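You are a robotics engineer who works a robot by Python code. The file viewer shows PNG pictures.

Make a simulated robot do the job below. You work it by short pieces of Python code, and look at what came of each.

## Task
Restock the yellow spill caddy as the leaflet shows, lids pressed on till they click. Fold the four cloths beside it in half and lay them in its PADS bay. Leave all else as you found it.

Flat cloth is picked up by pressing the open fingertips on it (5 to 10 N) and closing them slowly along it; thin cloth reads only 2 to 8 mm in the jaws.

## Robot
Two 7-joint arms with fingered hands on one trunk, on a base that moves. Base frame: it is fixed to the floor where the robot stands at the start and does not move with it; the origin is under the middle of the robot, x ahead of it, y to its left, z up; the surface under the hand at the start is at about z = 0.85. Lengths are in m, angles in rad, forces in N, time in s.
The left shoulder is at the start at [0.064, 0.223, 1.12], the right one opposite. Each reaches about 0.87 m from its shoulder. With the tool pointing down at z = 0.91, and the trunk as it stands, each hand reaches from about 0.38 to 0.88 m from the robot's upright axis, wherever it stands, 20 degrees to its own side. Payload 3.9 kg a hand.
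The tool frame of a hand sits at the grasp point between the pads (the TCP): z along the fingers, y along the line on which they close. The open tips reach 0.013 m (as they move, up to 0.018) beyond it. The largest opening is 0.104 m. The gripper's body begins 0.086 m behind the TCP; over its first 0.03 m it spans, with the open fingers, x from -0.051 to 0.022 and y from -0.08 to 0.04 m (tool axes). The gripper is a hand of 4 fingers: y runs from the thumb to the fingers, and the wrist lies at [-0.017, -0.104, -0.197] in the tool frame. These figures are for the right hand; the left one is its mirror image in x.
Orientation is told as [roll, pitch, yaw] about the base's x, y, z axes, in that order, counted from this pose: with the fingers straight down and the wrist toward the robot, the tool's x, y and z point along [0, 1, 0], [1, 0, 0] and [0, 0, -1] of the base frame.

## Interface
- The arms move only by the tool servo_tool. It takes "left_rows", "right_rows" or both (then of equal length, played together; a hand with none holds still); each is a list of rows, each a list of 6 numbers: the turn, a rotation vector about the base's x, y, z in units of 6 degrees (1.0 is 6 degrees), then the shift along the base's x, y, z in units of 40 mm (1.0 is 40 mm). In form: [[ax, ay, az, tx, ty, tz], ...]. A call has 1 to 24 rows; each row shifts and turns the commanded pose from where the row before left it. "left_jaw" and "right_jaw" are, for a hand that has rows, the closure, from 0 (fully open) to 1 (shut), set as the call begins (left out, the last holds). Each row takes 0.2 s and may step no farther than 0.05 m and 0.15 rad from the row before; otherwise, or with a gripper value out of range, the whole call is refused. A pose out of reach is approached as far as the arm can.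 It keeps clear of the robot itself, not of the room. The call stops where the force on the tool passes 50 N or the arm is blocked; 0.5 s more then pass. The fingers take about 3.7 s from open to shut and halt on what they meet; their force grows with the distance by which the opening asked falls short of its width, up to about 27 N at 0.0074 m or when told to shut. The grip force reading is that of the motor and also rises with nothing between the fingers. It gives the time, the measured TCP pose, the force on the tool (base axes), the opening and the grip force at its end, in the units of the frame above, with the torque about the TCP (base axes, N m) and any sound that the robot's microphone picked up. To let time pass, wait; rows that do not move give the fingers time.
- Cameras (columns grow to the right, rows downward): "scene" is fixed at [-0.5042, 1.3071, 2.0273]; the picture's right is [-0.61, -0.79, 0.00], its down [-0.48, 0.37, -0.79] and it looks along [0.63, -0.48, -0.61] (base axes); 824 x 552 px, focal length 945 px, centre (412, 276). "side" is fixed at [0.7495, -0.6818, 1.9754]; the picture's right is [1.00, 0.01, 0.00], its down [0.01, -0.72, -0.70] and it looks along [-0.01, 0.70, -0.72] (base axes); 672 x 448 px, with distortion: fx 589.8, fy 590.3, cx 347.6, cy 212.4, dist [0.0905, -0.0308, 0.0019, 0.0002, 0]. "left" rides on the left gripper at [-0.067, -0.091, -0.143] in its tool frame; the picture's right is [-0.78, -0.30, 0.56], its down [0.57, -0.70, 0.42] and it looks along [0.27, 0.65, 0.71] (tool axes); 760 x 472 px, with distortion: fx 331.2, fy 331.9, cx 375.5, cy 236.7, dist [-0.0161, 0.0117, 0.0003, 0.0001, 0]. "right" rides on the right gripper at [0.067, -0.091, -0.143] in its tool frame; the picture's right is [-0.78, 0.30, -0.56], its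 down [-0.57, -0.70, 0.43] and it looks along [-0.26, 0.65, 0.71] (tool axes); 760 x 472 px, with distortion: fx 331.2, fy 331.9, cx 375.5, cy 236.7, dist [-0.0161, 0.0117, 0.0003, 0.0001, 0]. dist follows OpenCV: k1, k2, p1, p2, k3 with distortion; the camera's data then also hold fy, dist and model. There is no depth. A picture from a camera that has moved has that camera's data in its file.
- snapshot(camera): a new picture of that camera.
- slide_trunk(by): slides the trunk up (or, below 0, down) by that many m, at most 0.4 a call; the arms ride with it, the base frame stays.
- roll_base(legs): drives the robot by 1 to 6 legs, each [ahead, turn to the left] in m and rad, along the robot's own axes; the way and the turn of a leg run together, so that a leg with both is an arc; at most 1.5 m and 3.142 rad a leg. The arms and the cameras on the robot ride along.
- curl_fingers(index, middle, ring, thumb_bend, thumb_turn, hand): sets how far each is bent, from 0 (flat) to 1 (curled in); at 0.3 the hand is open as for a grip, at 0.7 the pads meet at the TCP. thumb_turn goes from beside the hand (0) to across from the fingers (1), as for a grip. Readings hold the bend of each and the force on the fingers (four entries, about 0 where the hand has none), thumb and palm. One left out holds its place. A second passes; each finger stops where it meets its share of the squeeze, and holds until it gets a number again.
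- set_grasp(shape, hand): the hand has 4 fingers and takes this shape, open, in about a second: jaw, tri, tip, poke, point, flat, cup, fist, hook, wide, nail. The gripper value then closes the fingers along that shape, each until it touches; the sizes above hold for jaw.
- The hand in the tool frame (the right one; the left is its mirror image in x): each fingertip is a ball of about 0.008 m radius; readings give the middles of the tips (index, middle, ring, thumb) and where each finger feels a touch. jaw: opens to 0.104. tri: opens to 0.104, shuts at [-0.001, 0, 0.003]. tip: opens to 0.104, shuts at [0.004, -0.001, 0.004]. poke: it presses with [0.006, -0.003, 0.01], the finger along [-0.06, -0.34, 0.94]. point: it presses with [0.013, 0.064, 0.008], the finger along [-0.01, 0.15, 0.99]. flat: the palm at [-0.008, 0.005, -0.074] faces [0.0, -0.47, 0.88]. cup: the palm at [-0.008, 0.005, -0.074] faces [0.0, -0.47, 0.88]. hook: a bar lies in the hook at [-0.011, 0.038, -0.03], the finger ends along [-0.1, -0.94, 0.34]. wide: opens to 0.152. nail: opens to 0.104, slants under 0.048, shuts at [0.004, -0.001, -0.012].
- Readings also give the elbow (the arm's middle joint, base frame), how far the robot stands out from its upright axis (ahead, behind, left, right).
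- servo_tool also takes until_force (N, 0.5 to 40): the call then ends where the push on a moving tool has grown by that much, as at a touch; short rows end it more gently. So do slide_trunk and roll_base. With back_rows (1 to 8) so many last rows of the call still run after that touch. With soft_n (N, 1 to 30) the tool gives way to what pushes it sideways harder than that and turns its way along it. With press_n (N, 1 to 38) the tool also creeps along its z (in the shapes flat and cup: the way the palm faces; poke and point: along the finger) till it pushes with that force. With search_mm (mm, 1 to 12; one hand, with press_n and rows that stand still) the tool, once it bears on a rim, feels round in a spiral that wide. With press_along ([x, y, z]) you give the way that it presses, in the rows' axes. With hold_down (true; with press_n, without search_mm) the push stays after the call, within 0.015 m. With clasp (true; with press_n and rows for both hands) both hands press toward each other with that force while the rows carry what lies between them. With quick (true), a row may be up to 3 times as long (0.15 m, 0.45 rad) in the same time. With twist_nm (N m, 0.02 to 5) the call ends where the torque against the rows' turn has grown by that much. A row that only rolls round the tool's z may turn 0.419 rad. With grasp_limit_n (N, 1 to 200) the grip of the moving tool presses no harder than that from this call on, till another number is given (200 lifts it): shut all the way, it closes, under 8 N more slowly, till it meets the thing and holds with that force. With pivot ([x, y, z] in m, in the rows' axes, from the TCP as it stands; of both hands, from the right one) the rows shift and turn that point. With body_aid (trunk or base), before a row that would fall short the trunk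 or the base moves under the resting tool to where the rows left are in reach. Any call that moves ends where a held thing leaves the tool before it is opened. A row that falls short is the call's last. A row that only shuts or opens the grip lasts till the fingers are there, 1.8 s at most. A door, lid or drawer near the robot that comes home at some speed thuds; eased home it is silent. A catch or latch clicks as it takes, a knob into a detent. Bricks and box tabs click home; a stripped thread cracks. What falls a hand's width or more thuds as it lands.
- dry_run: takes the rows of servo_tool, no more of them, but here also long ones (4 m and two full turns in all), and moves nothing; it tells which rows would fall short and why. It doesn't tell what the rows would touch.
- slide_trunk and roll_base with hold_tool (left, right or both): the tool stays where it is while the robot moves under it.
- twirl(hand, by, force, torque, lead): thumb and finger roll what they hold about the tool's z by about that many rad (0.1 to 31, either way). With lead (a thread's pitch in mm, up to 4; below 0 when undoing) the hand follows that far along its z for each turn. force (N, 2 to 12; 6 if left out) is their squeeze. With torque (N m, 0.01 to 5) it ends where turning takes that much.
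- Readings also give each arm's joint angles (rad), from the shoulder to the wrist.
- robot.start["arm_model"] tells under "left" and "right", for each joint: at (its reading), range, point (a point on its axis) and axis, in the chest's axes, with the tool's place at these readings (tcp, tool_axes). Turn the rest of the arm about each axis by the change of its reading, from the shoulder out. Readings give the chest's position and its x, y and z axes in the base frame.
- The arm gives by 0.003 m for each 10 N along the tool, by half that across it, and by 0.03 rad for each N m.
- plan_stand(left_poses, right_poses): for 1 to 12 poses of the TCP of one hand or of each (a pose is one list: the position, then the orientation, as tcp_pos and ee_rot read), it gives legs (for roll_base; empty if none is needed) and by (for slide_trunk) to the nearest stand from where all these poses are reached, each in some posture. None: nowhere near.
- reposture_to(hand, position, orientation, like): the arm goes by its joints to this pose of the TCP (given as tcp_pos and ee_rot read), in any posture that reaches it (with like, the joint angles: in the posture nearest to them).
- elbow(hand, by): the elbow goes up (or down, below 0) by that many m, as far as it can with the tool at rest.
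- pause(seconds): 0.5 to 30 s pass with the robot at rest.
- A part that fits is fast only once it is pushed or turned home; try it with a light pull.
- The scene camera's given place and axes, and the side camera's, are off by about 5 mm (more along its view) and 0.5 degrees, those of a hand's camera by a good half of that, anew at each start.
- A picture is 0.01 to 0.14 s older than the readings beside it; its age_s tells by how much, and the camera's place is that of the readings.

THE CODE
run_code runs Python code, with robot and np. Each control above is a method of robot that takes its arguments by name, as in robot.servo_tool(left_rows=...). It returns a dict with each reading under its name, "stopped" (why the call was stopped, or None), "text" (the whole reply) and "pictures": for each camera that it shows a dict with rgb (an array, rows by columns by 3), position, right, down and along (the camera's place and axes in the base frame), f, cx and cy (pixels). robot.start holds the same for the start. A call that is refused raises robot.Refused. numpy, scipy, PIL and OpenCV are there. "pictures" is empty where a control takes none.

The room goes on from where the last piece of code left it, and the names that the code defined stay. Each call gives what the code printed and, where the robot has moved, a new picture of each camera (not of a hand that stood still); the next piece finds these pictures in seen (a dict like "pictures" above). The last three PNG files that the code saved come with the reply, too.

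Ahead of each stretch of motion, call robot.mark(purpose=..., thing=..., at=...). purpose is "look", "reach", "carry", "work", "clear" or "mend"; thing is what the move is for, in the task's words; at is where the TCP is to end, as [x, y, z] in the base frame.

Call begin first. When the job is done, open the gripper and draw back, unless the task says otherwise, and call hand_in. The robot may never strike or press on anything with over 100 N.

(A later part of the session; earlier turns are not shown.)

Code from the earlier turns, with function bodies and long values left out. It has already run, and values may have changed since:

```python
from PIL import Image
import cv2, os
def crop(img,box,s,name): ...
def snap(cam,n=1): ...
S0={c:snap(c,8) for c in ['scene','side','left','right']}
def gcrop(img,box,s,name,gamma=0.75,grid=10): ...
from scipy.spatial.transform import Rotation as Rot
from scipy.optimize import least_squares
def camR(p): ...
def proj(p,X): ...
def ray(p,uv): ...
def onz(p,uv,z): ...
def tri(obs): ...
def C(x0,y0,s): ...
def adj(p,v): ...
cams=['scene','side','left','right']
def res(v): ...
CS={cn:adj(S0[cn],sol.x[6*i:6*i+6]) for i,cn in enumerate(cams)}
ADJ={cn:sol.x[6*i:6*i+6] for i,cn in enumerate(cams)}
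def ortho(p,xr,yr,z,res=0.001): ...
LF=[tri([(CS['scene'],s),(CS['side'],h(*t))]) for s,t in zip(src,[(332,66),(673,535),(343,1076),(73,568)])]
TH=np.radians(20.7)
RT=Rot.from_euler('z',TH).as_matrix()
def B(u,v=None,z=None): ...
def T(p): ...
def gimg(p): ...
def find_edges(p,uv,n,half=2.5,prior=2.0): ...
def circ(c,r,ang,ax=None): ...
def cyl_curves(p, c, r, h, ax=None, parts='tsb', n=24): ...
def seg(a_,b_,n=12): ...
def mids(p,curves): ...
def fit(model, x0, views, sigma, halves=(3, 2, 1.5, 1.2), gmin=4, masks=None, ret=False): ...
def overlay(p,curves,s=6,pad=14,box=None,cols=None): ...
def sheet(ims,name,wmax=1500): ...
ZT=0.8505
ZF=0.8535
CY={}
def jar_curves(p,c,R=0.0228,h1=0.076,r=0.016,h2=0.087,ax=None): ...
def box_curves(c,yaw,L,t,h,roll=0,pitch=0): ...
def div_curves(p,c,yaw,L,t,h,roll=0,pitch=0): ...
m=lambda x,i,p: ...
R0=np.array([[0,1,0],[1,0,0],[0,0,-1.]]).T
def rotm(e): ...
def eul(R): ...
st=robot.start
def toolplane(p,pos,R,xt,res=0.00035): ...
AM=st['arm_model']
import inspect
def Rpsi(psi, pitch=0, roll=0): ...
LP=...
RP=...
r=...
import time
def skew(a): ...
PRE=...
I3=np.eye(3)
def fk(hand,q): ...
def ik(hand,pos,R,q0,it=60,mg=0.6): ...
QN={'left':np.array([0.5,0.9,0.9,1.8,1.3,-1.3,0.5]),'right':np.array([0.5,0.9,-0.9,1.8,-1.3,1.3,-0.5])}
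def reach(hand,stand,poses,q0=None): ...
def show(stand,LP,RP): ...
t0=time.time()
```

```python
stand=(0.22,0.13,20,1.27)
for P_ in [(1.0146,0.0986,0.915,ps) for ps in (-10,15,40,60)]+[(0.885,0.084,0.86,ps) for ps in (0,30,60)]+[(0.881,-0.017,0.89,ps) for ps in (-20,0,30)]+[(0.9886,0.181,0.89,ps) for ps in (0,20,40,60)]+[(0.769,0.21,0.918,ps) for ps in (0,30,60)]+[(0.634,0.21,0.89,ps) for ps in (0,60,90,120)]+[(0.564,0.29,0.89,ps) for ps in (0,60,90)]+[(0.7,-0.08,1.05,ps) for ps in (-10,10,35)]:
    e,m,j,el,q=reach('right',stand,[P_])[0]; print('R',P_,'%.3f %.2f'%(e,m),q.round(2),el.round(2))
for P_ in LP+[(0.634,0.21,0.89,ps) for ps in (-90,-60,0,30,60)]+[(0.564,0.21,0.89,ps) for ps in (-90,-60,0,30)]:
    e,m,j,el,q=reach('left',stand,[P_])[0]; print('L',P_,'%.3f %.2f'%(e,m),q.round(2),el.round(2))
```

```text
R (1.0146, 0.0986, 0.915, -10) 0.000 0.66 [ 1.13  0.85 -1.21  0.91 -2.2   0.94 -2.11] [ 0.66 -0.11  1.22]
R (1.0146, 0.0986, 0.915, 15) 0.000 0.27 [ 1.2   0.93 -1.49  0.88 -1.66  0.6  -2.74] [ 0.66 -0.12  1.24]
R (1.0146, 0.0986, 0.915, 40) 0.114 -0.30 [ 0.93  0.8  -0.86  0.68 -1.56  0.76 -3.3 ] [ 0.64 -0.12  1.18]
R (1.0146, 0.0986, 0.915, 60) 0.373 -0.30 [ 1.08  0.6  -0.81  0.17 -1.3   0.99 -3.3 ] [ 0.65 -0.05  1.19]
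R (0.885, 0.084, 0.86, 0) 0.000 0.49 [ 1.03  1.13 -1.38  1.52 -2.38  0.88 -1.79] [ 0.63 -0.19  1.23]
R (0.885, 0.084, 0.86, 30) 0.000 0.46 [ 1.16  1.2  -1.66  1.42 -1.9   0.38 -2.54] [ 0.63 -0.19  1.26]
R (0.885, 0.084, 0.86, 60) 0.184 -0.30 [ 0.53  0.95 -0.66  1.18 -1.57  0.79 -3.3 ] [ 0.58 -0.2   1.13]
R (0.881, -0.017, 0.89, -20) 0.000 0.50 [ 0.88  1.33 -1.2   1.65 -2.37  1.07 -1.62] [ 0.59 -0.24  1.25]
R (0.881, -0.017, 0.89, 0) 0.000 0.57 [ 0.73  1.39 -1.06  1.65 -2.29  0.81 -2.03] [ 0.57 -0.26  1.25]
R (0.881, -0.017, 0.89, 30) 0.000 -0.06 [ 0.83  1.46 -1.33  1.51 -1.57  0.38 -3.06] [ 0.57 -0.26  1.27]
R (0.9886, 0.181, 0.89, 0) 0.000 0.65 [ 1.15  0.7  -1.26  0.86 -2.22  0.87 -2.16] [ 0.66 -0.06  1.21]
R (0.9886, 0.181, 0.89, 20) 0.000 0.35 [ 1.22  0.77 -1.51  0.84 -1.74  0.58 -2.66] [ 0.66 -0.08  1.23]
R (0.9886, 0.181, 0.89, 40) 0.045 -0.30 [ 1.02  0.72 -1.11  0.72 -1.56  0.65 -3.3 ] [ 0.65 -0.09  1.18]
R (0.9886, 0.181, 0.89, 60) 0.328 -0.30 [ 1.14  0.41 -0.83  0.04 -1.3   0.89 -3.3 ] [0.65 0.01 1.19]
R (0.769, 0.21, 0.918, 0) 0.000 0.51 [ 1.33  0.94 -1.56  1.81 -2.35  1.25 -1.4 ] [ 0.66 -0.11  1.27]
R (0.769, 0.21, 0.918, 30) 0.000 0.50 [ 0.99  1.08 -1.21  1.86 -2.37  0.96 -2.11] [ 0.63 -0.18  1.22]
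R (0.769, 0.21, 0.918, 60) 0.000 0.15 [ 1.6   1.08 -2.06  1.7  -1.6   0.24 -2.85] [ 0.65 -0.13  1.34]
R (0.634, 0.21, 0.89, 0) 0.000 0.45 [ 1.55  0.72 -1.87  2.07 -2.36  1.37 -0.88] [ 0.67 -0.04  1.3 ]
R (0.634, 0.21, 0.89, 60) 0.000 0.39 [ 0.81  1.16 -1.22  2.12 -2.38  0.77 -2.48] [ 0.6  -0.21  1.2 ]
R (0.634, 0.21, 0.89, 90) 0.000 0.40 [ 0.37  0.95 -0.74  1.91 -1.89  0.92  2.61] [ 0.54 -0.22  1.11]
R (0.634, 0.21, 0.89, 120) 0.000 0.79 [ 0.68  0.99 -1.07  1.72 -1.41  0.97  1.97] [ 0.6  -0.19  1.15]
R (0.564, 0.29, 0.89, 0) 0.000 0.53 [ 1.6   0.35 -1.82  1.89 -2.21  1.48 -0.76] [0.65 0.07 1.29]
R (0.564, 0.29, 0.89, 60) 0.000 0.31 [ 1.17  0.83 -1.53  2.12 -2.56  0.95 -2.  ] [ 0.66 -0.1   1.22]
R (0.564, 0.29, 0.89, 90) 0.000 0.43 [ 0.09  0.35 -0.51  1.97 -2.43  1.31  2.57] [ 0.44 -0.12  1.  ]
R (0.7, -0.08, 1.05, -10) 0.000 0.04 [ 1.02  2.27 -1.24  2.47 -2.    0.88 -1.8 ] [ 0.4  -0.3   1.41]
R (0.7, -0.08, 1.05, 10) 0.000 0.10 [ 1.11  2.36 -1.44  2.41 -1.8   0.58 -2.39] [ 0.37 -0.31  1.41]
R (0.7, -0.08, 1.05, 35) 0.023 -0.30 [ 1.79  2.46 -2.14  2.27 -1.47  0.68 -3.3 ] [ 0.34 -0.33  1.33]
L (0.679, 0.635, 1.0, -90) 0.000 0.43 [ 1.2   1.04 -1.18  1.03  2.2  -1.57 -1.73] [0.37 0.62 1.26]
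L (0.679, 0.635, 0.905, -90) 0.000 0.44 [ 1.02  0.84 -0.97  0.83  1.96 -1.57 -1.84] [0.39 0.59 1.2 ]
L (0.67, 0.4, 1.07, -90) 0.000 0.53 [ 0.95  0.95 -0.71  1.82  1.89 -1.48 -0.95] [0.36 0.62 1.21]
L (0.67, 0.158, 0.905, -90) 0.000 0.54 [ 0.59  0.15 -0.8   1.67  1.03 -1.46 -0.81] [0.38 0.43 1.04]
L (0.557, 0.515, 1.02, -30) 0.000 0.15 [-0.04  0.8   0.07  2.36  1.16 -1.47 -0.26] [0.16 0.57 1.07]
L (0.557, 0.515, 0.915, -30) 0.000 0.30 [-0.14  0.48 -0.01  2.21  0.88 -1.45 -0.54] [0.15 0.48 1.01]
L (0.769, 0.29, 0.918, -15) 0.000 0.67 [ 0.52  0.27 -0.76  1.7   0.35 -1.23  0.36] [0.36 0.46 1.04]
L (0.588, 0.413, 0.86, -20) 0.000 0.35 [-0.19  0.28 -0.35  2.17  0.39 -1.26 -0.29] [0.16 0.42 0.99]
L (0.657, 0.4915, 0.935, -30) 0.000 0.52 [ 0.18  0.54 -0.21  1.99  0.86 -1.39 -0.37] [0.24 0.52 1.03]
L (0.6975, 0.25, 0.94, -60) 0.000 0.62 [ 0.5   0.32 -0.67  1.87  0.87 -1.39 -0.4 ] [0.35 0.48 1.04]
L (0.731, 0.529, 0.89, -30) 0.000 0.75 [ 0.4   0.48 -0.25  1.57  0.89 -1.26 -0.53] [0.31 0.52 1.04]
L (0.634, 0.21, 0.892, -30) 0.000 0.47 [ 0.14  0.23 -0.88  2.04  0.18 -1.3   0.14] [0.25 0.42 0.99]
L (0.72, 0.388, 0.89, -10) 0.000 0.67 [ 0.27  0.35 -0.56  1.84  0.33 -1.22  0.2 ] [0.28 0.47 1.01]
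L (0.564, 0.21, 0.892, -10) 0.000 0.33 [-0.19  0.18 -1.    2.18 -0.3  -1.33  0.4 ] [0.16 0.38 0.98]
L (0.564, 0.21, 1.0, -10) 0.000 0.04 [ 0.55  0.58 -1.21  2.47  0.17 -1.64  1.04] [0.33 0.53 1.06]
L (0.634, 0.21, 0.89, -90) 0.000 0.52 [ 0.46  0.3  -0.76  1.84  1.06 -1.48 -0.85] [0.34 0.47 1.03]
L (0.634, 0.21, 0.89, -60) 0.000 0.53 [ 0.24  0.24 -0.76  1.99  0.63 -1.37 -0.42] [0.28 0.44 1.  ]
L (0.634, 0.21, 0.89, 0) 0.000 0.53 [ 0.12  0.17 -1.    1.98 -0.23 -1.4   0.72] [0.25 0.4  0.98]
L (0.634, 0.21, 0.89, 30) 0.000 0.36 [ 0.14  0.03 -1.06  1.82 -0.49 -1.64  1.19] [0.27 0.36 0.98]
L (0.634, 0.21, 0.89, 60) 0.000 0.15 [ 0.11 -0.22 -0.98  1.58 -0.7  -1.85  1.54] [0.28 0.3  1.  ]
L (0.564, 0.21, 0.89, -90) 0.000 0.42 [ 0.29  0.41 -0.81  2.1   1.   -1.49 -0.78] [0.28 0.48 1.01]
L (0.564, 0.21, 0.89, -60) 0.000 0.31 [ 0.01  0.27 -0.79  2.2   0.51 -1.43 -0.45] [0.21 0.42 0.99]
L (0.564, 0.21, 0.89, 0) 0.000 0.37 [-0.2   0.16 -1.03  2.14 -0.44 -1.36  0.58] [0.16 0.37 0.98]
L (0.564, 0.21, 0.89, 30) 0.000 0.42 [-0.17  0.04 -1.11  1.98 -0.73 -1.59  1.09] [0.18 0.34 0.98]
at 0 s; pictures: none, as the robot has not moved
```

```python
QN={'left':np.array([0.4,0.5,-0.6,1.8,0.8,-1.3,-0.3]),'right':np.array([0.4,0.5,0.6,1.8,-0.8,-1.3,0.3])}
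print(fk('left',QN['left'])[:2],fk('right',QN['right'])[:2])
for stand in [(0.22,0.13,20,1.27),(0.23,0.15,15,1.27),(0.24,0.15,10,1.27),(0.22,0.13,15,1.25),(0.22,0.13,15,1.2)]:
    show(stand,LP,RP)
stand=(0.22,0.13,15,1.25)
for P_ in RP+[(0.634,0.21,0.89,ps) for ps in (0,60,90,120)]:
    e,m,j,el,q=reach('right',stand,[P_])[0]; print('R',P_,'%.3f %.2f'%(e,m),q.round(2),el.round(2))
print('cloths')
for nm,uc,vc in [('gray',0.62,-0.16),('white',0.91,-0.16),('yellow',0.62,-0.445),('teal',0.91,-0.445)]:
  for far in ('left','right'):
    s=1 if far=='left' else -1
    L_=[(uc+s*0.075,vc,0.86,-90),(uc+s*0.075,vc,1.06,-90),(0.67+s*0.075,0.14,1.03,-90),(0.67+s*0.075,0.035,0.87,-90)]
    R_=[(uc-s*0.075,vc,0.86,90),(uc-s*0.075,vc,1.06,90),(0.67-s*0.075,0.14,1.03,90),(0.67-s*0.075,0.035,0.87,90)]
    best=[]
    for ub in (0.15,0.22,0.28,0.32):
      for vb in (-0.25,-0.15,-0.05):
        for hd in (-15,0,15):
            o=reach('left',(ub,vb,hd,1.22),L_)+reach('right',(ub,vb,hd,1.22),R_)
            best.append((round(min(x[1] if x[0]<0.002 else -1-x[0] for x in o),2),ub,vb,hd))
    print(nm,far,sorted(best)[::-1][:7])
```

```text
(array([ 0.5343,  0.0794, -0.3921]), array([[ 0.8771,  0.4772, -0.0552],
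       [ 0.4803, -0.8697,  0.1138],
       [ 0.0063, -0.1262, -0.992 ]])) (array([ 0.4148, -0.703 , -0.0107]), array([[ 0.9327,  0.3433, -0.1103],
       [ 0.1525, -0.6528, -0.742 ],
       [-0.3268,  0.6753, -0.6612]]))
(0.22, 0.13, 20, 1.27)
   left 0.44/6 0.45/6 0.53/6 0.63/6 0.15/4 0.29/4 0.61/2 0.33/4 0.51/4 0.64/4 0.84/6 0.46/4 0.67/4 0.32/4 0.15/4  elbow zmin 0.98
   right -0.06/4 0.53/2 0.53/2 0.54/2 0.54/2 0.53/2 0.24/4 0.45/4 0.53/2 0.20/4 0.38/4  elbow zmin 0.98
(0.23, 0.15, 15, 1.27)
   left 0.47/6 0.50/6 0.53/6 0.63/6 0.03/4 0.18/4 0.66/2 0.24/4 0.38/4 0.53/4 0.77/4 0.40/4 0.56/4 0.28/4 0.13/4  elbow zmin 0.98
   right -0.03/4 0.53/2 0.53/2 0.54/2 0.54/2 0.53/2 0.23/4 0.44/4 0.53/2 0.19/4 0.37/4  elbow zmin 0.98
(0.24, 0.15, 10, 1.27)
   left 0.48/6 0.51/6 0.44/4 0.61/4 -0.03/4 0.12/4 0.60/4 0.17/4 0.29/4 0.41/4 0.67/4 0.31/4 0.45/4 0.22/4 0.06/4  elbow zmin 0.99
   right -0.02/4 0.53/2 0.53/2 0.54/2 0.54/2 0.53/2 0.28/4 0.48/4 0.54/2 0.22/4 0.40/4  elbow zmin 0.98
(0.22, 0.13, 15, 1.25)
   left 0.44/6 0.47/6 0.53/6 0.59/6 0.09/4 0.21/4 0.69/6 0.23/4 0.41/4 0.53/4 0.80/6 0.36/4 0.55/4 0.22/4 0.09/4  elbow zmin 0.96
   right -0.03/4 0.53/2 0.53/2 0.51/6 0.54/2 0.53/2 0.27/4 0.47/4 0.53/2 0.22/4 0.39/4  elbow zmin 0.96
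(0.22, 0.13, 15, 1.2)
   left 0.41/6 0.46/6 0.52/6 0.53/6 0.07/4 0.14/4 0.57/6 0.12/4 0.36/4 0.47/4 0.70/6 0.27/4 0.47/4 0.15/4 -0.16/4  elbow zmin 0.91
   right -0.03/4 0.52/2 0.53/2 0.38/6 0.54/2 0.53/2 0.20/4 0.38/4 0.50/6 0.10/4 0.30/4  elbow zmin 0.91
R (0.7, -0.08, 1.05, 35) 0.000 -0.03 [-0.31  0.87  0.4   2.54  1.08 -1.47  0.16] [ 0.35 -0.3   1.08]
R (1.0146, 0.0986, 1.03, 15) 0.000 0.53 [ 0.92  0.12  0.13  1.12  0.04 -1.38  0.09] [0.6 0.  1.1]
R (1.0146, 0.0986, 0.915, 15) 0.000 0.53 [ 0.8   0.13  0.05  0.98  0.07 -1.12  0.13] [ 0.58 -0.01  1.07]
R (0.769, 0.21, 0.918, 15) 0.000 0.51 [ 0.26  0.13 -0.57  1.88 -0.14 -1.49  0.65] [ 0.45 -0.06  0.98]
R (0.885, 0.084, 0.86, 15) 0.000 0.54 [ 0.29  0.14 -0.15  1.59  0.03 -1.22  0.26] [ 0.47 -0.06  0.98]
R (0.9886, 0.181, 0.89, 20) 0.000 0.53 [ 0.8   0.13 -0.23  0.95  0.16 -1.05  0.28] [ 0.57 -0.    1.07]
R (0.634, 0.29, 1.0, 60) 0.000 0.27 [ 0.48  0.38 -0.82  2.24  0.43 -1.56  0.44] [ 0.52 -0.1   1.02]
R (0.634, 0.29, 0.892, 60) 0.000 0.47 [ 0.11  0.13 -0.77  2.04  0.13 -1.37  0.08] [ 0.4  -0.07  0.96]
R (0.881, -0.017, 0.89, 30) 0.000 0.53 [ 0.28  0.13  0.19  1.71  0.31 -1.39 -0.33] [ 0.47 -0.07  0.98]
R (0.564, 0.29, 1.0, 45) 0.000 0.22 [ 0.17  0.05 -0.98  2.29 -0.16 -1.77  0.47] [ 0.41 -0.04  0.97]
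R (0.564, 0.29, 0.892, 45) 0.000 0.39 [-0.05  0.12 -1.    2.13 -0.26 -1.41  0.43] [ 0.35 -0.08  0.96]
R (0.634, 0.21, 0.89, 0) 0.000 0.41 [-0.1   0.04 -0.85  2.04 -0.6  -1.59  0.96] [ 0.33 -0.06  0.96]
R (0.634, 0.21, 0.89, 60) 0.000 0.30 [-0.11  0.13 -0.6   2.22  0.16 -1.42 -0.17] [ 0.34 -0.09  0.96]
R (0.634, 0.21, 0.89, 90) 0.000 0.35 [ 0.08  0.32 -0.53  2.17  0.7  -1.49 -0.52] [ 0.41 -0.13  0.97]
R (0.634, 0.21, 0.89, 120) 0.000 0.48 [ 0.37  0.57 -0.63  2.04  1.21 -1.48 -0.84] [ 0.51 -0.16  1.02]
cloths
gray left [(np.float64(0.29), 0.15, -0.05, -15), (np.float64(0.23), 0.15, -0.15, -15), (np.float64(0.18), 0.15, -0.25, 0), (np.float64(0.13), 0.15, -0.15, 0), (np.float64(0.11), 0.22, -0.15, -15), (np.float64(0.09), 0.15, -0.05, 0), (np.float64(0.08), 0.22, -0.25, 0)]
gray right [(np.float64(0.47), 0.15, -0.05, 15), (np.float64(0.38), 0.15, -0.15, 15), (np.float64(0.31), 0.15, -0.05, 0), (np.float64(0.21), 0.22, -0.05, 15), (np.float64(0.14), 0.22, -0.15, 15), (np.float64(0.07), 0.22, -0.05, 0), (np.float64(0.04), 0.22, -0.25, 15)]
white left [(np.float64(0.36), 0.32, -0.15, 0), (np.float64(0.35), 0.28, -0.15, -15), (np.float64(0.32), 0.32, -0.25, 0), (np.float64(0.24), 0.28, -0.05, -15), (np.float64(0.22), 0.32, -0.15, -15), (np.float64(0.11), 0.32, -0.05, -15), (np.float64(0.06), 0.32, -0.25, -15)]
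white right [(np.float64(0.29), 0.28, -0.25, 15), (np.float64(0.18), 0.32, -0.25, 15), (np.float64(0.18), 0.28, -0.15, 15), (np.float64(0.06), 0.32, -0.15, 15), (np.float64(0.03), 0.28, -0.05, 15), (np.float64(-0.08), 0.32, -0.15, 0), (np.float64(-0.1), 0.32, -0.05, 15)]
yellow left [(np.float64(0.38), 0.22, -0.05, -15), (np.float64(0.24), 0.28, -0.05, -15), (np.float64(0.23), 0.22, -0.15, -15), (np.float64(0.23), 0.15, -0.15, -15), (np.float64(0.15), 0.15, -0.25, 0), (np.float64(0.13), 0.22, -0.15, 0), (np.float64(0.11), 0.32, -0.05, -15)]
yellow right [(np.float64(0.29), 0.22, -0.25, 15), (np.float64(0.2), 0.22, -0.15, 0), (np.float64(0.18), 0.28, -0.15, 15), (np.float64(0.17), 0.22, -0.15, 15), (np.float64(0.1), 0.28, -0.25, 15), (np.float64(0.1), 0.28, -0.25, 0), (np.float64(0.1), 0.15, -0.15, 15)]
teal left [(np.float64(0.06), 0.32, -0.25, -15), (np.float64(-1.03), 0.28, -0.25, -15), (np.float64(-1.06), 0.32, -0.15, -15), (np.float64(-1.07), 0.32, -0.25, 0), (np.float64(-1.1), 0.28, -0.15, -15), (np.float64(-1.1), 0.22, -0.25, -15), (np.float64(-1.12), 0.28, -0.25, 0)]
teal right [(np.float64(0.18), 0.32, -0.25, 15), (np.float64(0.06), 0.32, -0.25, 0), (np.float64(-0.08), 0.32, -0.15, 0), (np.float64(-1.02), 0.28, -0.25, 0), (np.float64(-1.03), 0.28, -0.25, 15), (np.float64(-1.04), 0.32, -0.25, -15), (np.float64(-1.04), 0.28, -0.15, 0)]
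at 0 s; pictures: none, as the robot has not moved
```

```python
QN['right']=QN['left'].copy()
show((0.20,0.13,17,1.27),LP,[(0.86,-0.1,1.06,35)]+RP[1:])
S=dict(st); LOG=[]
def upd(r,hands=('left','right'),quiet=False):
    global S
    S.update({k:v for k,v in r.items() if k!='pictures'}); LOG.append({k:v for k,v in r.items() if k!='pictures'})
    if quiet: return r
    if r.get('stopped'): print('STOPPED:',r['stopped'])
    for h in hands:
        if h+'_tcp_pos' not in r: continue
        e=Rot.from_matrix(RT.T@rotm(S[h+'_ee_rot'])@R0.T).as_euler('xyz',degrees=True)
        print(h,'t%.1f'%S['time'],'uvz',T(S[h+'_tcp_pos']),'rpy',e.round(1),'F',T(S[h+'_wrist_force']).round(1),'M',T(S[h+'_torque']).round(2),'w',S[h+'_width'],'g',S[h+'_grasp_force'],S[h+'_finger forces'],'q',np.round(S[h+'_joint angles'],2),'el',T(S[h+'_elbow']).round(2))
    known=('time','left_','right_','trunk travel','robot x','stands out','chest ')
    for ln in r['text'].split('\n'):
        if ln.strip() and not ln.startswith(known): print('  |',ln)
    return r
def basepose():
    x,y,h=S['robot x, y, heading']; return (*T([x,y,0])[:2],np.degrees(h-TH),S['chest position'][2])
def legs_to(ub,vb,hd,back=False):
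    x,y,h=S['robot x, y, heading']; tg=B(ub,vb,0); d=tg[:2]-[x,y]; an=np.arctan2(d[1],d[0]); L=np.linalg.norm(d)
    if back: an+=np.pi; L=-L
    wrap=lambda a:(a+np.pi)%(2*np.pi)-np.pi
    return [[0.0,float(wrap(an-h))],[float(L),0.0],[0.0,float(wrap(TH+np.radians(hd)-an))]]
lg=legs_to(0.20,0.13,17); print(lg)
robot.mark(purpose='reach',thing='divider',at=B(0.679,0.635,0.905).tolist())
upd(robot.slide_trunk(by=0.15))
r=upd(robot.roll_base(legs=lg)); print(basepose()); print(r['text'])
```

```text
(0.2, 0.13, 17, 1.27)
   left 0.43/6 0.44/6 0.53/6 0.63/6 0.17/4 0.31/4 0.63/2 0.35/4 0.54/4 0.66/6 0.85/6 0.48/4 0.69/4 0.33/4 0.13/4  elbow zmin 0.99
   right 0.56/6 0.76/6 0.79/2 0.58/6 0.81/2 0.67/2 0.32/4 0.50/4 0.85/4 0.22/4 0.41/4  elbow zmin 0.98
[[0.0, 0.9310860136536689], [0.24462720739836877, 0.0], [0.0, -0.2740968856518067]]
left t2.4 uvz [0.5286 0.3028 1.194 ] rpy [  0.1   0.2 -20.3] F [-0.1 -0.1  0. ] M [ 0.01 -0.04  0.01] w 0.1038 g 0.1 [0.0, 0.0, 0.0, 0.0, 0.0, 0.0] q [-0.27  1.04  0.9   2.32  1.34 -1.72  0.26] el [0.2  0.44 1.15]
right t2.4 uvz [ 0.4965 -0.1042  1.2747] rpy [ -0.2   0.  -21. ] F [ 0.1  0.1 -0.1] M [-0.02  0.02  0.  ] w 0.1038 g 0.1 [0.0, 0.0, 0.0, 0.1, 0.0, 0.0] q [ 1.84  0.69 -1.08  1.58 -1.83  1.68 -1.89] el [ 0.23 -0.38  1.4 ]
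left t8.0 uvz [0.4487 0.6921 1.1951] rpy [ 0.2  0.2 16.8] F [-0.  -0.3  0.1] M [0.04 0.   0.03] w 0.1038 g 0.0 [0.0, 0.0, 0.0, 0.0, 0.0, 0.0] q [-0.27  1.04  0.9   2.32  1.34 -1.72  0.26] el [0.1  0.6  1.15]
right t8.0 uvz [0.6685 0.3468 1.2755] rpy [-0.1  0.  16.1] F [-0.1 -0.1  0.1] M [-0.01 -0.01  0.01] w 0.1038 g 0.0 [0.0, 0.0, 0.0, 0.1, 0.1, 0.1] q [ 1.84  0.69 -1.08  1.58 -1.83  1.68 -1.89] el [ 0.63 -0.03  1.4 ]
(np.float64(0.21102407143038235), np.float64(0.13438356029271178), np.float64(16.599552463016593), 1.2689)
time: 8.0
left_tcp_pos: [0.1751, 0.806, 1.1951]
left_ee_rot: [0.004, 0.004, 0.655]
left_wrist_force: [0.1, -0.3, 0.1]
left_torque: [0.04, 0.02, 0.03]
left_width: 0.1038
left_grasp_force: 0.0
left_shape: jaw
left_bend: [0.3, 0.3, 0.3, 0.3, 0.98]
left_finger forces: [0.0, 0.0, 0.0, 0.0, 0.0, 0.0]
left_fingertips: [[-0.0126, 0.0592, 0.0028], [0.0114, 0.0601, 0.0037], [0.0344, 0.0609, -0.0002], [0.0005, -0.0606, 0.0007]]
left_joint angles: [-0.271, 1.044, 0.902, 2.316, 1.337, -1.723, 0.258]
left_elbow: [-0.118, 0.6021, 1.1461]
right_tcp_pos: [0.5028, 0.5607, 1.2755]
right_ee_rot: [-0.002, 0.0, 0.642]
right_wrist_force: [-0.1, -0.1, 0.1]
right_torque: [-0.01, -0.01, 0.01]
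right_width: 0.1038
right_grasp_force: 0.0
right_shape: jaw
right_bend: [0.3, 0.3, 0.3, 0.3, 0.98]
right_finger forces: [0.0, 0.0, 0.0, 0.1, 0.1, 0.1]
right_fingertips: [[0.0124, 0.0592, 0.0026], [-0.0111, 0.0601, 0.0037], [-0.0349, 0.0593, 0.0004], [0.0004, -0.0596, 0.0016]]
right_joint angles: [1.845, 0.691, -1.082, 1.585, -1.831, 1.682, -1.888]
right_elbow: [0.595, 0.194, 1.404]
trunk travel left (down, up): [-0.722, 0.218]
robot x, y, heading: [0.1499, 0.2003, 0.651]
stands out: [0.58, 0.24, 0.55, 0.34]
chest position: [0.15, 0.1973, 1.2689]
chest axes: [[0.7979, 0.6028, 0.0001], [-0.6028, 0.7979, 0.0004], [0.0002, -0.0004, 1.0]]
at 8 s; pictures: scene, right, left, side
```

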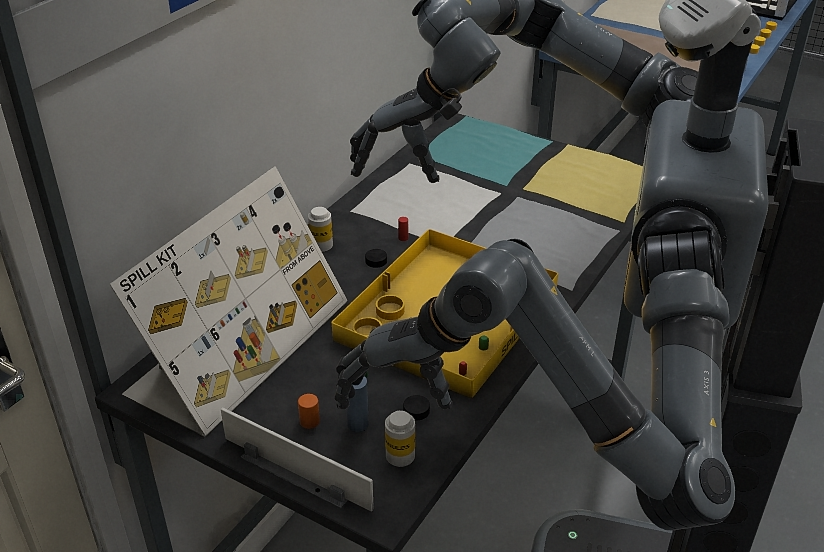

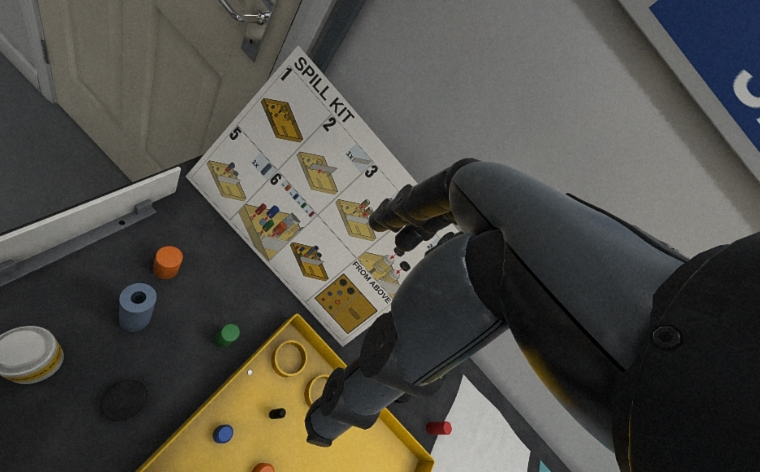

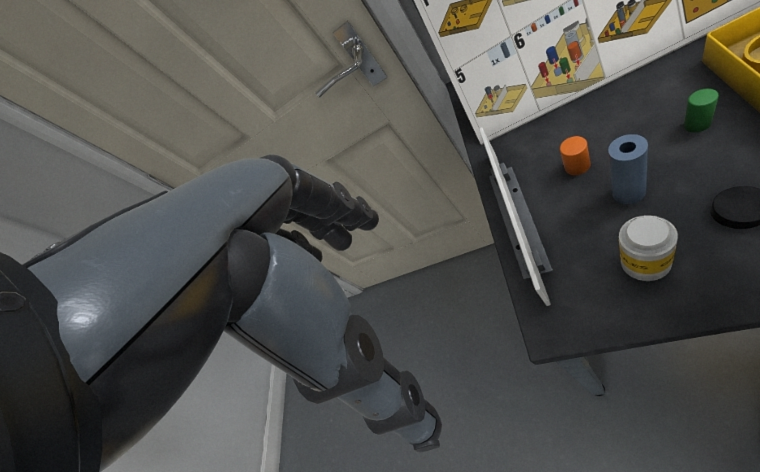

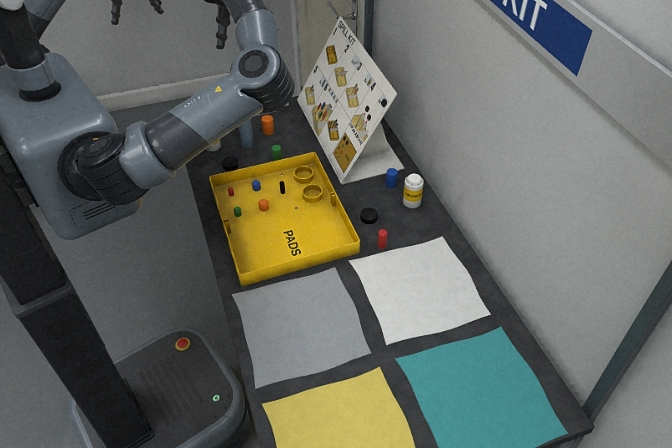

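```python
VIEWS=[]
def look(cam,n=3):
    p=snap(cam,n)
    if cam in ('scene','side'): p=adj(p,ADJ[cam])
    else:
        p['tcp']=np.array(S[cam+'_tcp_pos']); p['R']=rotm(S[cam+'_ee_rot']); p['tips']=np.array(S[cam+'_fingertips']); p['hand']=cam
    p['cam']=cam; p['t']=S['time']
    return p
V1={c_:look(c_,6) for c_ in ['scene','side','left','right']}
Lc=[l[0] for l in LF]
def leaf(p):
    s_,t_=np.meshgrid(np.linspace(0,1,1400),np.linspace(0,1,1000))
    pts=(Lc[0]*((1-s_)*(1-t_))[...,None]+Lc[1]*(s_*(1-t_))[...,None]+Lc[2]*(s_*t_)[...,None]+Lc[3]*((1-s_)*t_)[...,None]).reshape(-1,3)
    uv=proj(p,pts).astype(np.float32)
    return cv2.remap(gimg(p).astype(np.uint8),uv[:,0].reshape(s_.shape),uv[:,1].reshape(s_.shape),cv2.INTER_CUBIC)
Image.fromarray(leaf(V1['right'])).save('c1.png')
gcrop(V1['left']['rgb'],(440,0,760,320),4,'c2.png',grid=20)
```

```text
at 8 s; pictures: c1.png, c2.png
```

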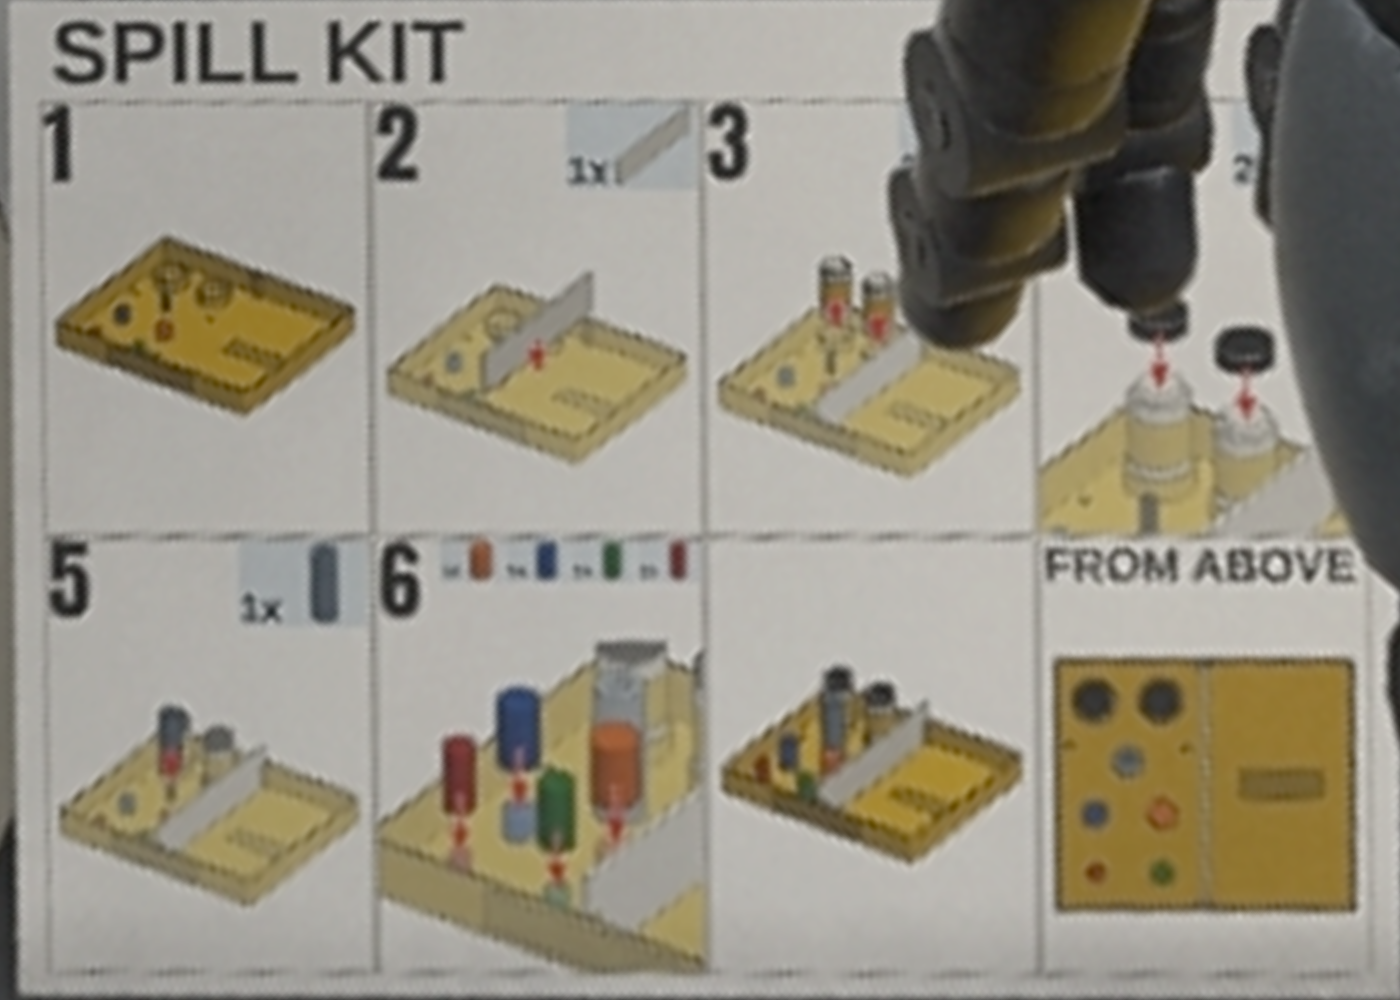

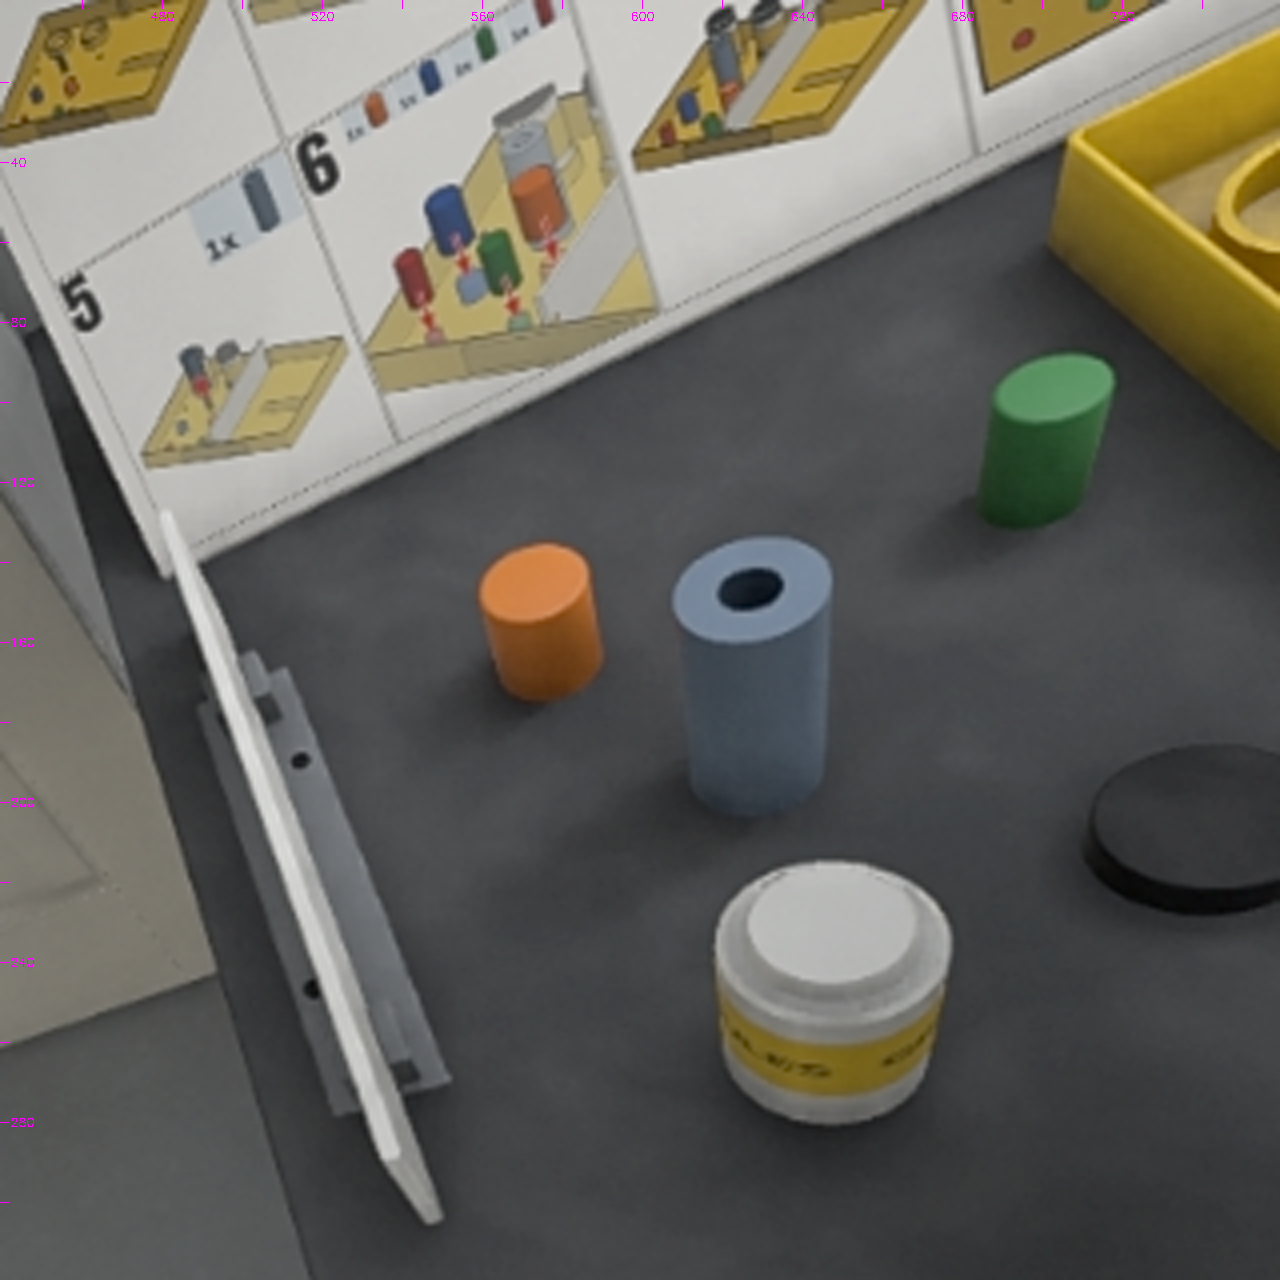

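```python
ZW=0.8938
OBJ={}
def addc(k,u,v,zb,r,h,kind='cyl'): OBJ[k]=dict(kind=kind,c=B(u,v,zb),r=r,h=h)
for k,r_ in [('orS',0.0168),('blS',0.0148),('grS',0.0128),('rdS',0.0108)]: addc(k,*T([*CY[k][:2],0])[:2],ZT,r_,0.048)
addc('roll',*T([*CY['roll'][:2],0])[:2],ZT,0.018,0.0995)
for k in ('lid1','lid2'): addc(k,*T([*CY[k][:2],0])[:2],ZT,0.023,0.014)
for k in ('jar1','jar2'): addc(k,*T([*CY[k][:2],0])[:2],ZT,0.024,0.077,'jar')
for k,u,v,r_,h_ in [('orP',0.6344,0.210,0.013,0.022),('blP',0.6344,0.2905,0.011,0.022),('grP',0.5643,0.210,0.009,0.022),('rdP',0.5643,0.2905,0.007,0.022),('bkP',0.6975,0.2503,0.006,0.039)]: addc(k,u,v,ZF,r_,h_,'peg')
addc('ringA',0.769,0.210,ZF,0.0278,0.0165,'ring'); addc('ringB',0.769,0.2903,ZF,0.0278,0.0165,'ring')
OBJ['div']=dict(kind='div',c=B(0.6788,0.6352,0.8536),yaw=TH,L=0.290,t=0.005,h=0.07,roll=0,pitch=0)
CAD=dict(u0=0.5197,u1=0.8193,v0=-0.0217,v1=0.338,w=0.003)
JN=dict(r=0.017,h2=0.088); RI=0.025
def obj_curves(p,o):
    k=o['kind']; ax=o.get('ax')
    if k=='cyl': return cyl_curves(p,o['c'],o['r'],o['h'],ax)
    if k=='peg': return cyl_curves(p,o['c'],o['r'],o['h']-0.002,ax,parts='sb',n=16)
    if k=='jar': return jar_curves(p,o['c'],o['r'],o['h'],JN['r'],JN['h2'],ax)
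    if k=='ring': return cyl_curves(p,o['c'],o['r'],o['h'],parts='bn')+cyl_curves(p,o['c'],o.get('ri',RI),o['h'],parts='t')
    if k=='div': return div_curves(p,o['c'],o['yaw'],o['L'],o['t'],o['h'],o['roll'],o['pitch'])
def cad_curves(p,c_=None):
    c_=CAD if c_ is None else c_
    u0,u1,v0,v1,w=[c_[k] for k in ('u0','u1','v0','v1','w')]; cp=T(p['position']); out=[]; m=0.008; zw=c_.get('z',ZW)
    for (a_,b_,nrm) in [((u0,v0+m),(u0,v1-m),(-1,0)),((u1,v0+m),(u1,v1-m),(1,0)),((u0+m,v0),(u1-m,v0),(0,-1)),((u0+m,v1),(u1-m,v1),(0,1))]:
        a_=np.array(a_);b_=np.array(b_);nrm=np.array(nrm)
        outside=(cp[:2]-a_)@nrm>0
        if outside: out.append(seg(B(*a_,ZT),B(*b_,ZT),24))
        else: out.append(seg(B(*a_,zw),B(*b_,zw),24))
    return out
def hit_cyl(O,D,c,r,h):
    # does the segment O->O+D pass through the upright cylinder
    o=O[:2]-c[:2]; A=(D[:,:2]**2).sum(1); Bq=D[:,:2]@o; Cq=o@o-r*r; ds=Bq*Bq-A*Cq
    sq=np.sqrt(np.clip(ds,0,None)); t0=(-Bq-sq)/A; t1=(-Bq+sq)/A
    za=(c[2]-O[2])/D[:,2]; zb=(c[2]+h-O[2])/D[:,2]
    lo=np.maximum(np.maximum(t0,np.minimum(za,zb)),0); hi=np.minimum(np.minimum(t1,np.maximum(za,zb)),0.995)
    return (ds>0)&(lo<hi)
def hit_box(O,D,lo,hi):
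    O=T(O);D=T(D); D=np.where(np.abs(D)<1e-9,1e-9,D)
    a_=(np.array(lo)-O)/D; b_=(np.array(hi)-O)/D
    return np.maximum(np.minimum(a_,b_).max(1),0)<np.minimum(np.maximum(a_,b_).min(1),0.995)
def occluded(p,X,own=None,objs=None):
    objs=OBJ if objs is None else objs
    O=p['position']; D=X-O; oc=np.zeros(len(X),bool)
    for k,o in objs.items():
        if k==own: continue
        if o['kind']=='div':
            c_=T(o['c']); oc|=hit_box(O,D,c_-[o['L']/2,0.004,0],c_+[o['L']/2,0.004,o['h']+0.002])
        elif o['kind']=='ring':
            if own is not None and own.startswith('jar') and np.linalg.norm(objs[own]['c'][:2]-o['c'][:2])<0.01: oc|=X[:,2]<o['c'][2]+o['h']+0.002
            else: oc|=hit_cyl(O,D,o['c'],o['r']+0.001,o['h']+0.001)
        else: oc|=hit_cyl(O,D,o['c'],o['r']+0.0015,(JN['h2'] if o['kind']=='jar' else o['h'])+0.0015)
    if own!='cad':
        u0,u1,v0,v1=[CAD[k] for k in ('u0','u1','v0','v1')]
        for lo,hi in [((u0-.001,v0),(u0+.004,v1)),((u1-.004,v0),(u1+.001,v1)),((u0,v0-.001),(u1,v0+.004)),((u0,v1-.004),(u1,v1+.001))]:
            oc|=hit_box(O,D,(*lo,ZT),(*hi,ZW+0.002))
    # leaflet
    n=np.cross(Lc[1]-Lc[0],Lc[3]-Lc[0]); t=((Lc[0]-O)@n)/(D@n); Hh=T(O+t[:,None]*D)
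    oc|=(t>0)&(t<0.99)&(Hh[:,1]>0.224)&(Hh[:,1]<0.655)&(Hh[:,2]>0.85)&(Hh[:,2]<1.118)
    return oc
def hand_caps(hand,tips):
    s=1 if hand=='right' else -1; caps=[]
    for i,xm in enumerate((0.012,-0.011,-0.035)):
        tp=np.array(tips[i]); f_=np.clip((0.06-tp[1])/0.052,-0.5,1.3)
        M=np.array([s*xm,0.03,-0.08]); Pp=np.array([(s*xm+tp[0])/2,0.054-0.018*f_,-0.042+0.008*f_]); Dd=np.array([tp[0],0.061-0.038*f_,-0.018+0.007*f_])
        caps+=[(M,Pp,0.011),(Pp,Dd,0.0105),(Dd,tp,0.009)]
    tp=np.array(tips[3]); f_=(tp[1]+0.06)/0.051
    M=np.array([s*0.005,-0.04,-0.095]); Pp=np.array([s*0.003,-0.05+0.015*f_,-0.05]); Dd=np.array([0,-0.056+0.032*f_,-0.022])
    caps+=[(M,Pp,0.016),(Pp,Dd,0.013),(Dd,tp,0.010)]
    return caps
def body_caps(hand):
    s=1 if hand=='right' else -1
    return [(np.array([s*x,0.025,-0.085]),np.array([s*x*0.8,-0.045,-0.125]),0.018) for x in (0.008,-0.012,-0.033)]+[(np.array([-s*0.012,-0.055,-0.135]),np.array([-s*0.017,-0.104,-0.197]),0.04)]
def robot_mask(p,state,pad=2):
    H_,W_=p['rgb'].shape[:2]; m=np.ones((H_,W_),np.uint8); Rc=camR(p)
    def cap(a_,b_,r_):
        for q in seg(a_,b_,10):
            c_=Rc@(q-p['position'])
            if c_[2]<0.015 or abs(c_[0]/c_[2])>1.7 or abs(c_[1]/c_[2])>1.5: continue
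            uv=proj(p,q)[0]; cv2.circle(m,(int(uv[0]),int(uv[1])),int(p['f']*r_/c_[2]*np.linalg.norm(c_)/c_[2]+pad),0,-1)
    cp=np.array(state['chest position']); ca=np.array(state['chest axes']).T
    for h in ('left','right'):
        pos=np.array(state[h+'_tcp_pos']); R=rotm(state[h+'_ee_rot']); own=p.get('hand')==h
        for a_,b_,r_ in hand_caps(h,state[h+'_fingertips'])+(body_caps(h)[:3] if own else body_caps(h)): cap(pos+R@a_,pos+R@b_,r_)
        if own:
            pl=np.array([[760,230],[690,255],[570,190],[470,155],[445,165],[440,240],[500,330],[600,440],[615,472],[760,472]])
            if h=='left': pl[:,0]=751-pl[:,0]; pl[[0,-1],0]=0
            cv2.fillPoly(m,[pl.astype(np.int32)],0)
        else:
            pts=fk(h,state[h+'_joint angles'])[2]@ca.T+cp; s=1 if h=='right' else -1
            cap(pts[1],pts[3],0.06); cap(pts[3],pts[5],0.055); cap(pts[5],pts[6],0.06); cc=pos+R@np.array([s*0.067,-0.091,-0.143]); cap(cc,cc+R@np.array([-s*0.03,0,-0.02]),0.025)
    if p.get('hand') is None:
        for y in (-0.08,0,0.08):
            for x in (0.05,-0.03): cap(cp+ca@[x,y,-0.18],cp+ca@[x,y,0.05],0.08)
        cap(cp,cp+[0,0,0.33],0.09)
    return m
def look(cam,n=3):
    p=snap(cam,n)
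    if cam in ('scene','side'): p=adj(p,ADJ[cam])
    else: p['tcp']=np.array(S[cam+'_tcp_pos']); p['R']=rotm(S[cam+'_ee_rot']); p['tips']=np.array(S[cam+'_fingertips']); p['hand']=cam
    p['cam']=cam; p['t']=S['time']; p['mask']=robot_mask(p,S); gimg(p)
    return p
def prep(p,cam,state):
    if cam in ('left','right'): p['tcp']=np.array(state[cam+'_tcp_pos']); p['R']=rotm(state[cam+'_ee_rot']); p['hand']=cam; p['tips']=np.array(state[cam+'_fingertips'])
    p['cam']=cam; p['mask']=robot_mask(p,state); gimg(p); return p
for c_ in cams: prep(V1[c_],c_,S); prep(CS[c_],c_,st); prep(S0[c_],c_,st)
def edge_data(p,items,half,objs=None,gmin=4,blockers=None):
    # items: {name: curves}; returns the 3D mid points, found pixels, normals, weights, names
    X=[];N=[];nm=[];ok=[]
    for k,cv in items.items():
        x=np.concatenate([(c_[1:]+c_[:-1])/2 for c_ in cv]); c3=(x-p['position'])@camR(p).T
        uv,n=mids(p,cv); X.append(x);N.append(n);nm+=[k]*len(x)
        ok.append(~occluded(p,x,k,objs)&(c3[:,2]>0.05)&(np.abs(c3[:,0]/c3[:,2])<1.3)&(np.abs(c3[:,1]/c3[:,2])<0.9))
    X=np.concatenate(X);N=np.concatenate(N);ok=np.concatenate(ok); uv=proj(p,X); H_,W_=p['mask'].shape
    uv=np.clip(uv,-50,900)
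    ok&=p['mask'][np.clip(uv[:,1].round().astype(int),0,H_-1),np.clip(uv[:,0].round().astype(int),0,W_-1)]>0
    dd,stg=find_edges(p,uv,N,half,half*0.8); w=np.clip((stg-gmin)/gmin,0,1)*ok
    return X,uv+N*dd[:,None],N,w,np.array(nm)
def scene_items(p,skip=(),objs=None):
    objs=OBJ if objs is None else objs
    it={k:obj_curves(p,o) for k,o in objs.items() if k not in skip and not o.get('hidden')}; it['cad']=cad_curves(p)
    it['leaf']=[seg(Lc[0],Lc[1],16),seg(Lc[1],Lc[2],16),seg(Lc[3],Lc[0],16)] if 'leaf' not in skip and False else None
    return {k:v for k,v in it.items() if v}
def localize(p,skip=(),halves=(9,6,3,2,1.3),sr=0.008,stt=0.005,v0=None):
    v=np.zeros(6) if v0 is None else np.array(v0); sg=np.r_[[sr]*3,[stt]*3]
    for half in halves:
        q=adj(p,v); X,e_,n,w,nm=edge_data(q,scene_items(q,skip),half); k=w>0
        X,e_,n,w=X[k],e_[k],n[k],w[k]; sc=max(0.3,half/5)
        so=least_squares(lambda z:np.r_[((proj(adj(p,z*sg),X)-e_)*n).sum(1)*w/sc*0.5,z],v/sg,loss='cauchy',f_scale=0.7); v=so.x*sg
    q=adj(p,v); q['v']=v; r=np.abs(((proj(q,X)-e_)*n).sum(1)); q['q']=(len(r),round(float(np.median(r)),2),round(float((r<0.6).mean()),2)); return q
def draw(p,s=2,box=None,extra=(),skip=(),mask=False):
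    it=scene_items(p,skip); cv=[]
    for k,cs in it.items():
        for c_ in cs:
            c3=(c_-p['position'])@camR(p).T
            if (c3[:,2]>0.05).all() and (np.abs(c3[:,0]/c3[:,2])<2).all(): cv.append(c_)
    H_,W_=p['rgb'].shape[:2]; box=box or (0,0,W_,H_)
    im=overlay(p,cv+list(extra),s=s,box=box,cols=[(0,255,255)]*len(cv)+[(255,0,255)]*len(extra))
    if mask:
        mm=cv2.resize(p['mask'][box[1]:box[3],box[0]:box[2]],None,fx=s,fy=s,interpolation=cv2.INTER_NEAREST); im[mm==0,0]=np.clip(im[mm==0,0].astype(int)+50,0,255)
    return im
ims=[]
for p in [S0['left'],S0['right'],V1['left'],V1['right']]:
    q=localize(p); print(p['cam'],q['q'],'rot',T(q['v'][:3]),'shift',T(q['v'][3:]),' in tool',p['R'].T@q['v'][:3],p['R'].T@q['v'][3:]); ims.append(draw(q,1,mask=True))
sheet(ims,'c1.png',1540)
```

```text
left (540, 0.25, 0.83) rot [-0.     -0.0006 -0.002 ] shift [-0.0003 -0.0037 -0.0001]  in tool [-0.0006  0.0002  0.002 ] [-0.0036  0.001   0.    ]
right (212, 0.19, 0.9) rot [-0.0037 -0.0086  0.0015] shift [-0.0047  0.0029 -0.0022]  in tool [-0.0094 -0.0003 -0.0014] [ 0.0011 -0.0054  0.0022]
left (384, 0.28, 0.81) rot [ 0.0024 -0.0051 -0.0053] shift [ 0.001  -0.0016 -0.0021]  in tool [-0.0056  0.0008  0.0052] [-0.0018  0.0005  0.0021]
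right (540, 0.32, 0.76) rot [ 0.0039 -0.0034  0.001 ] shift [-0.0041 -0.0002  0.0014]  in tool [-0.0043  0.0029 -0.001 ] [ 0.0009 -0.0041 -0.0014]
at 8 s; pictures: c1.png
```

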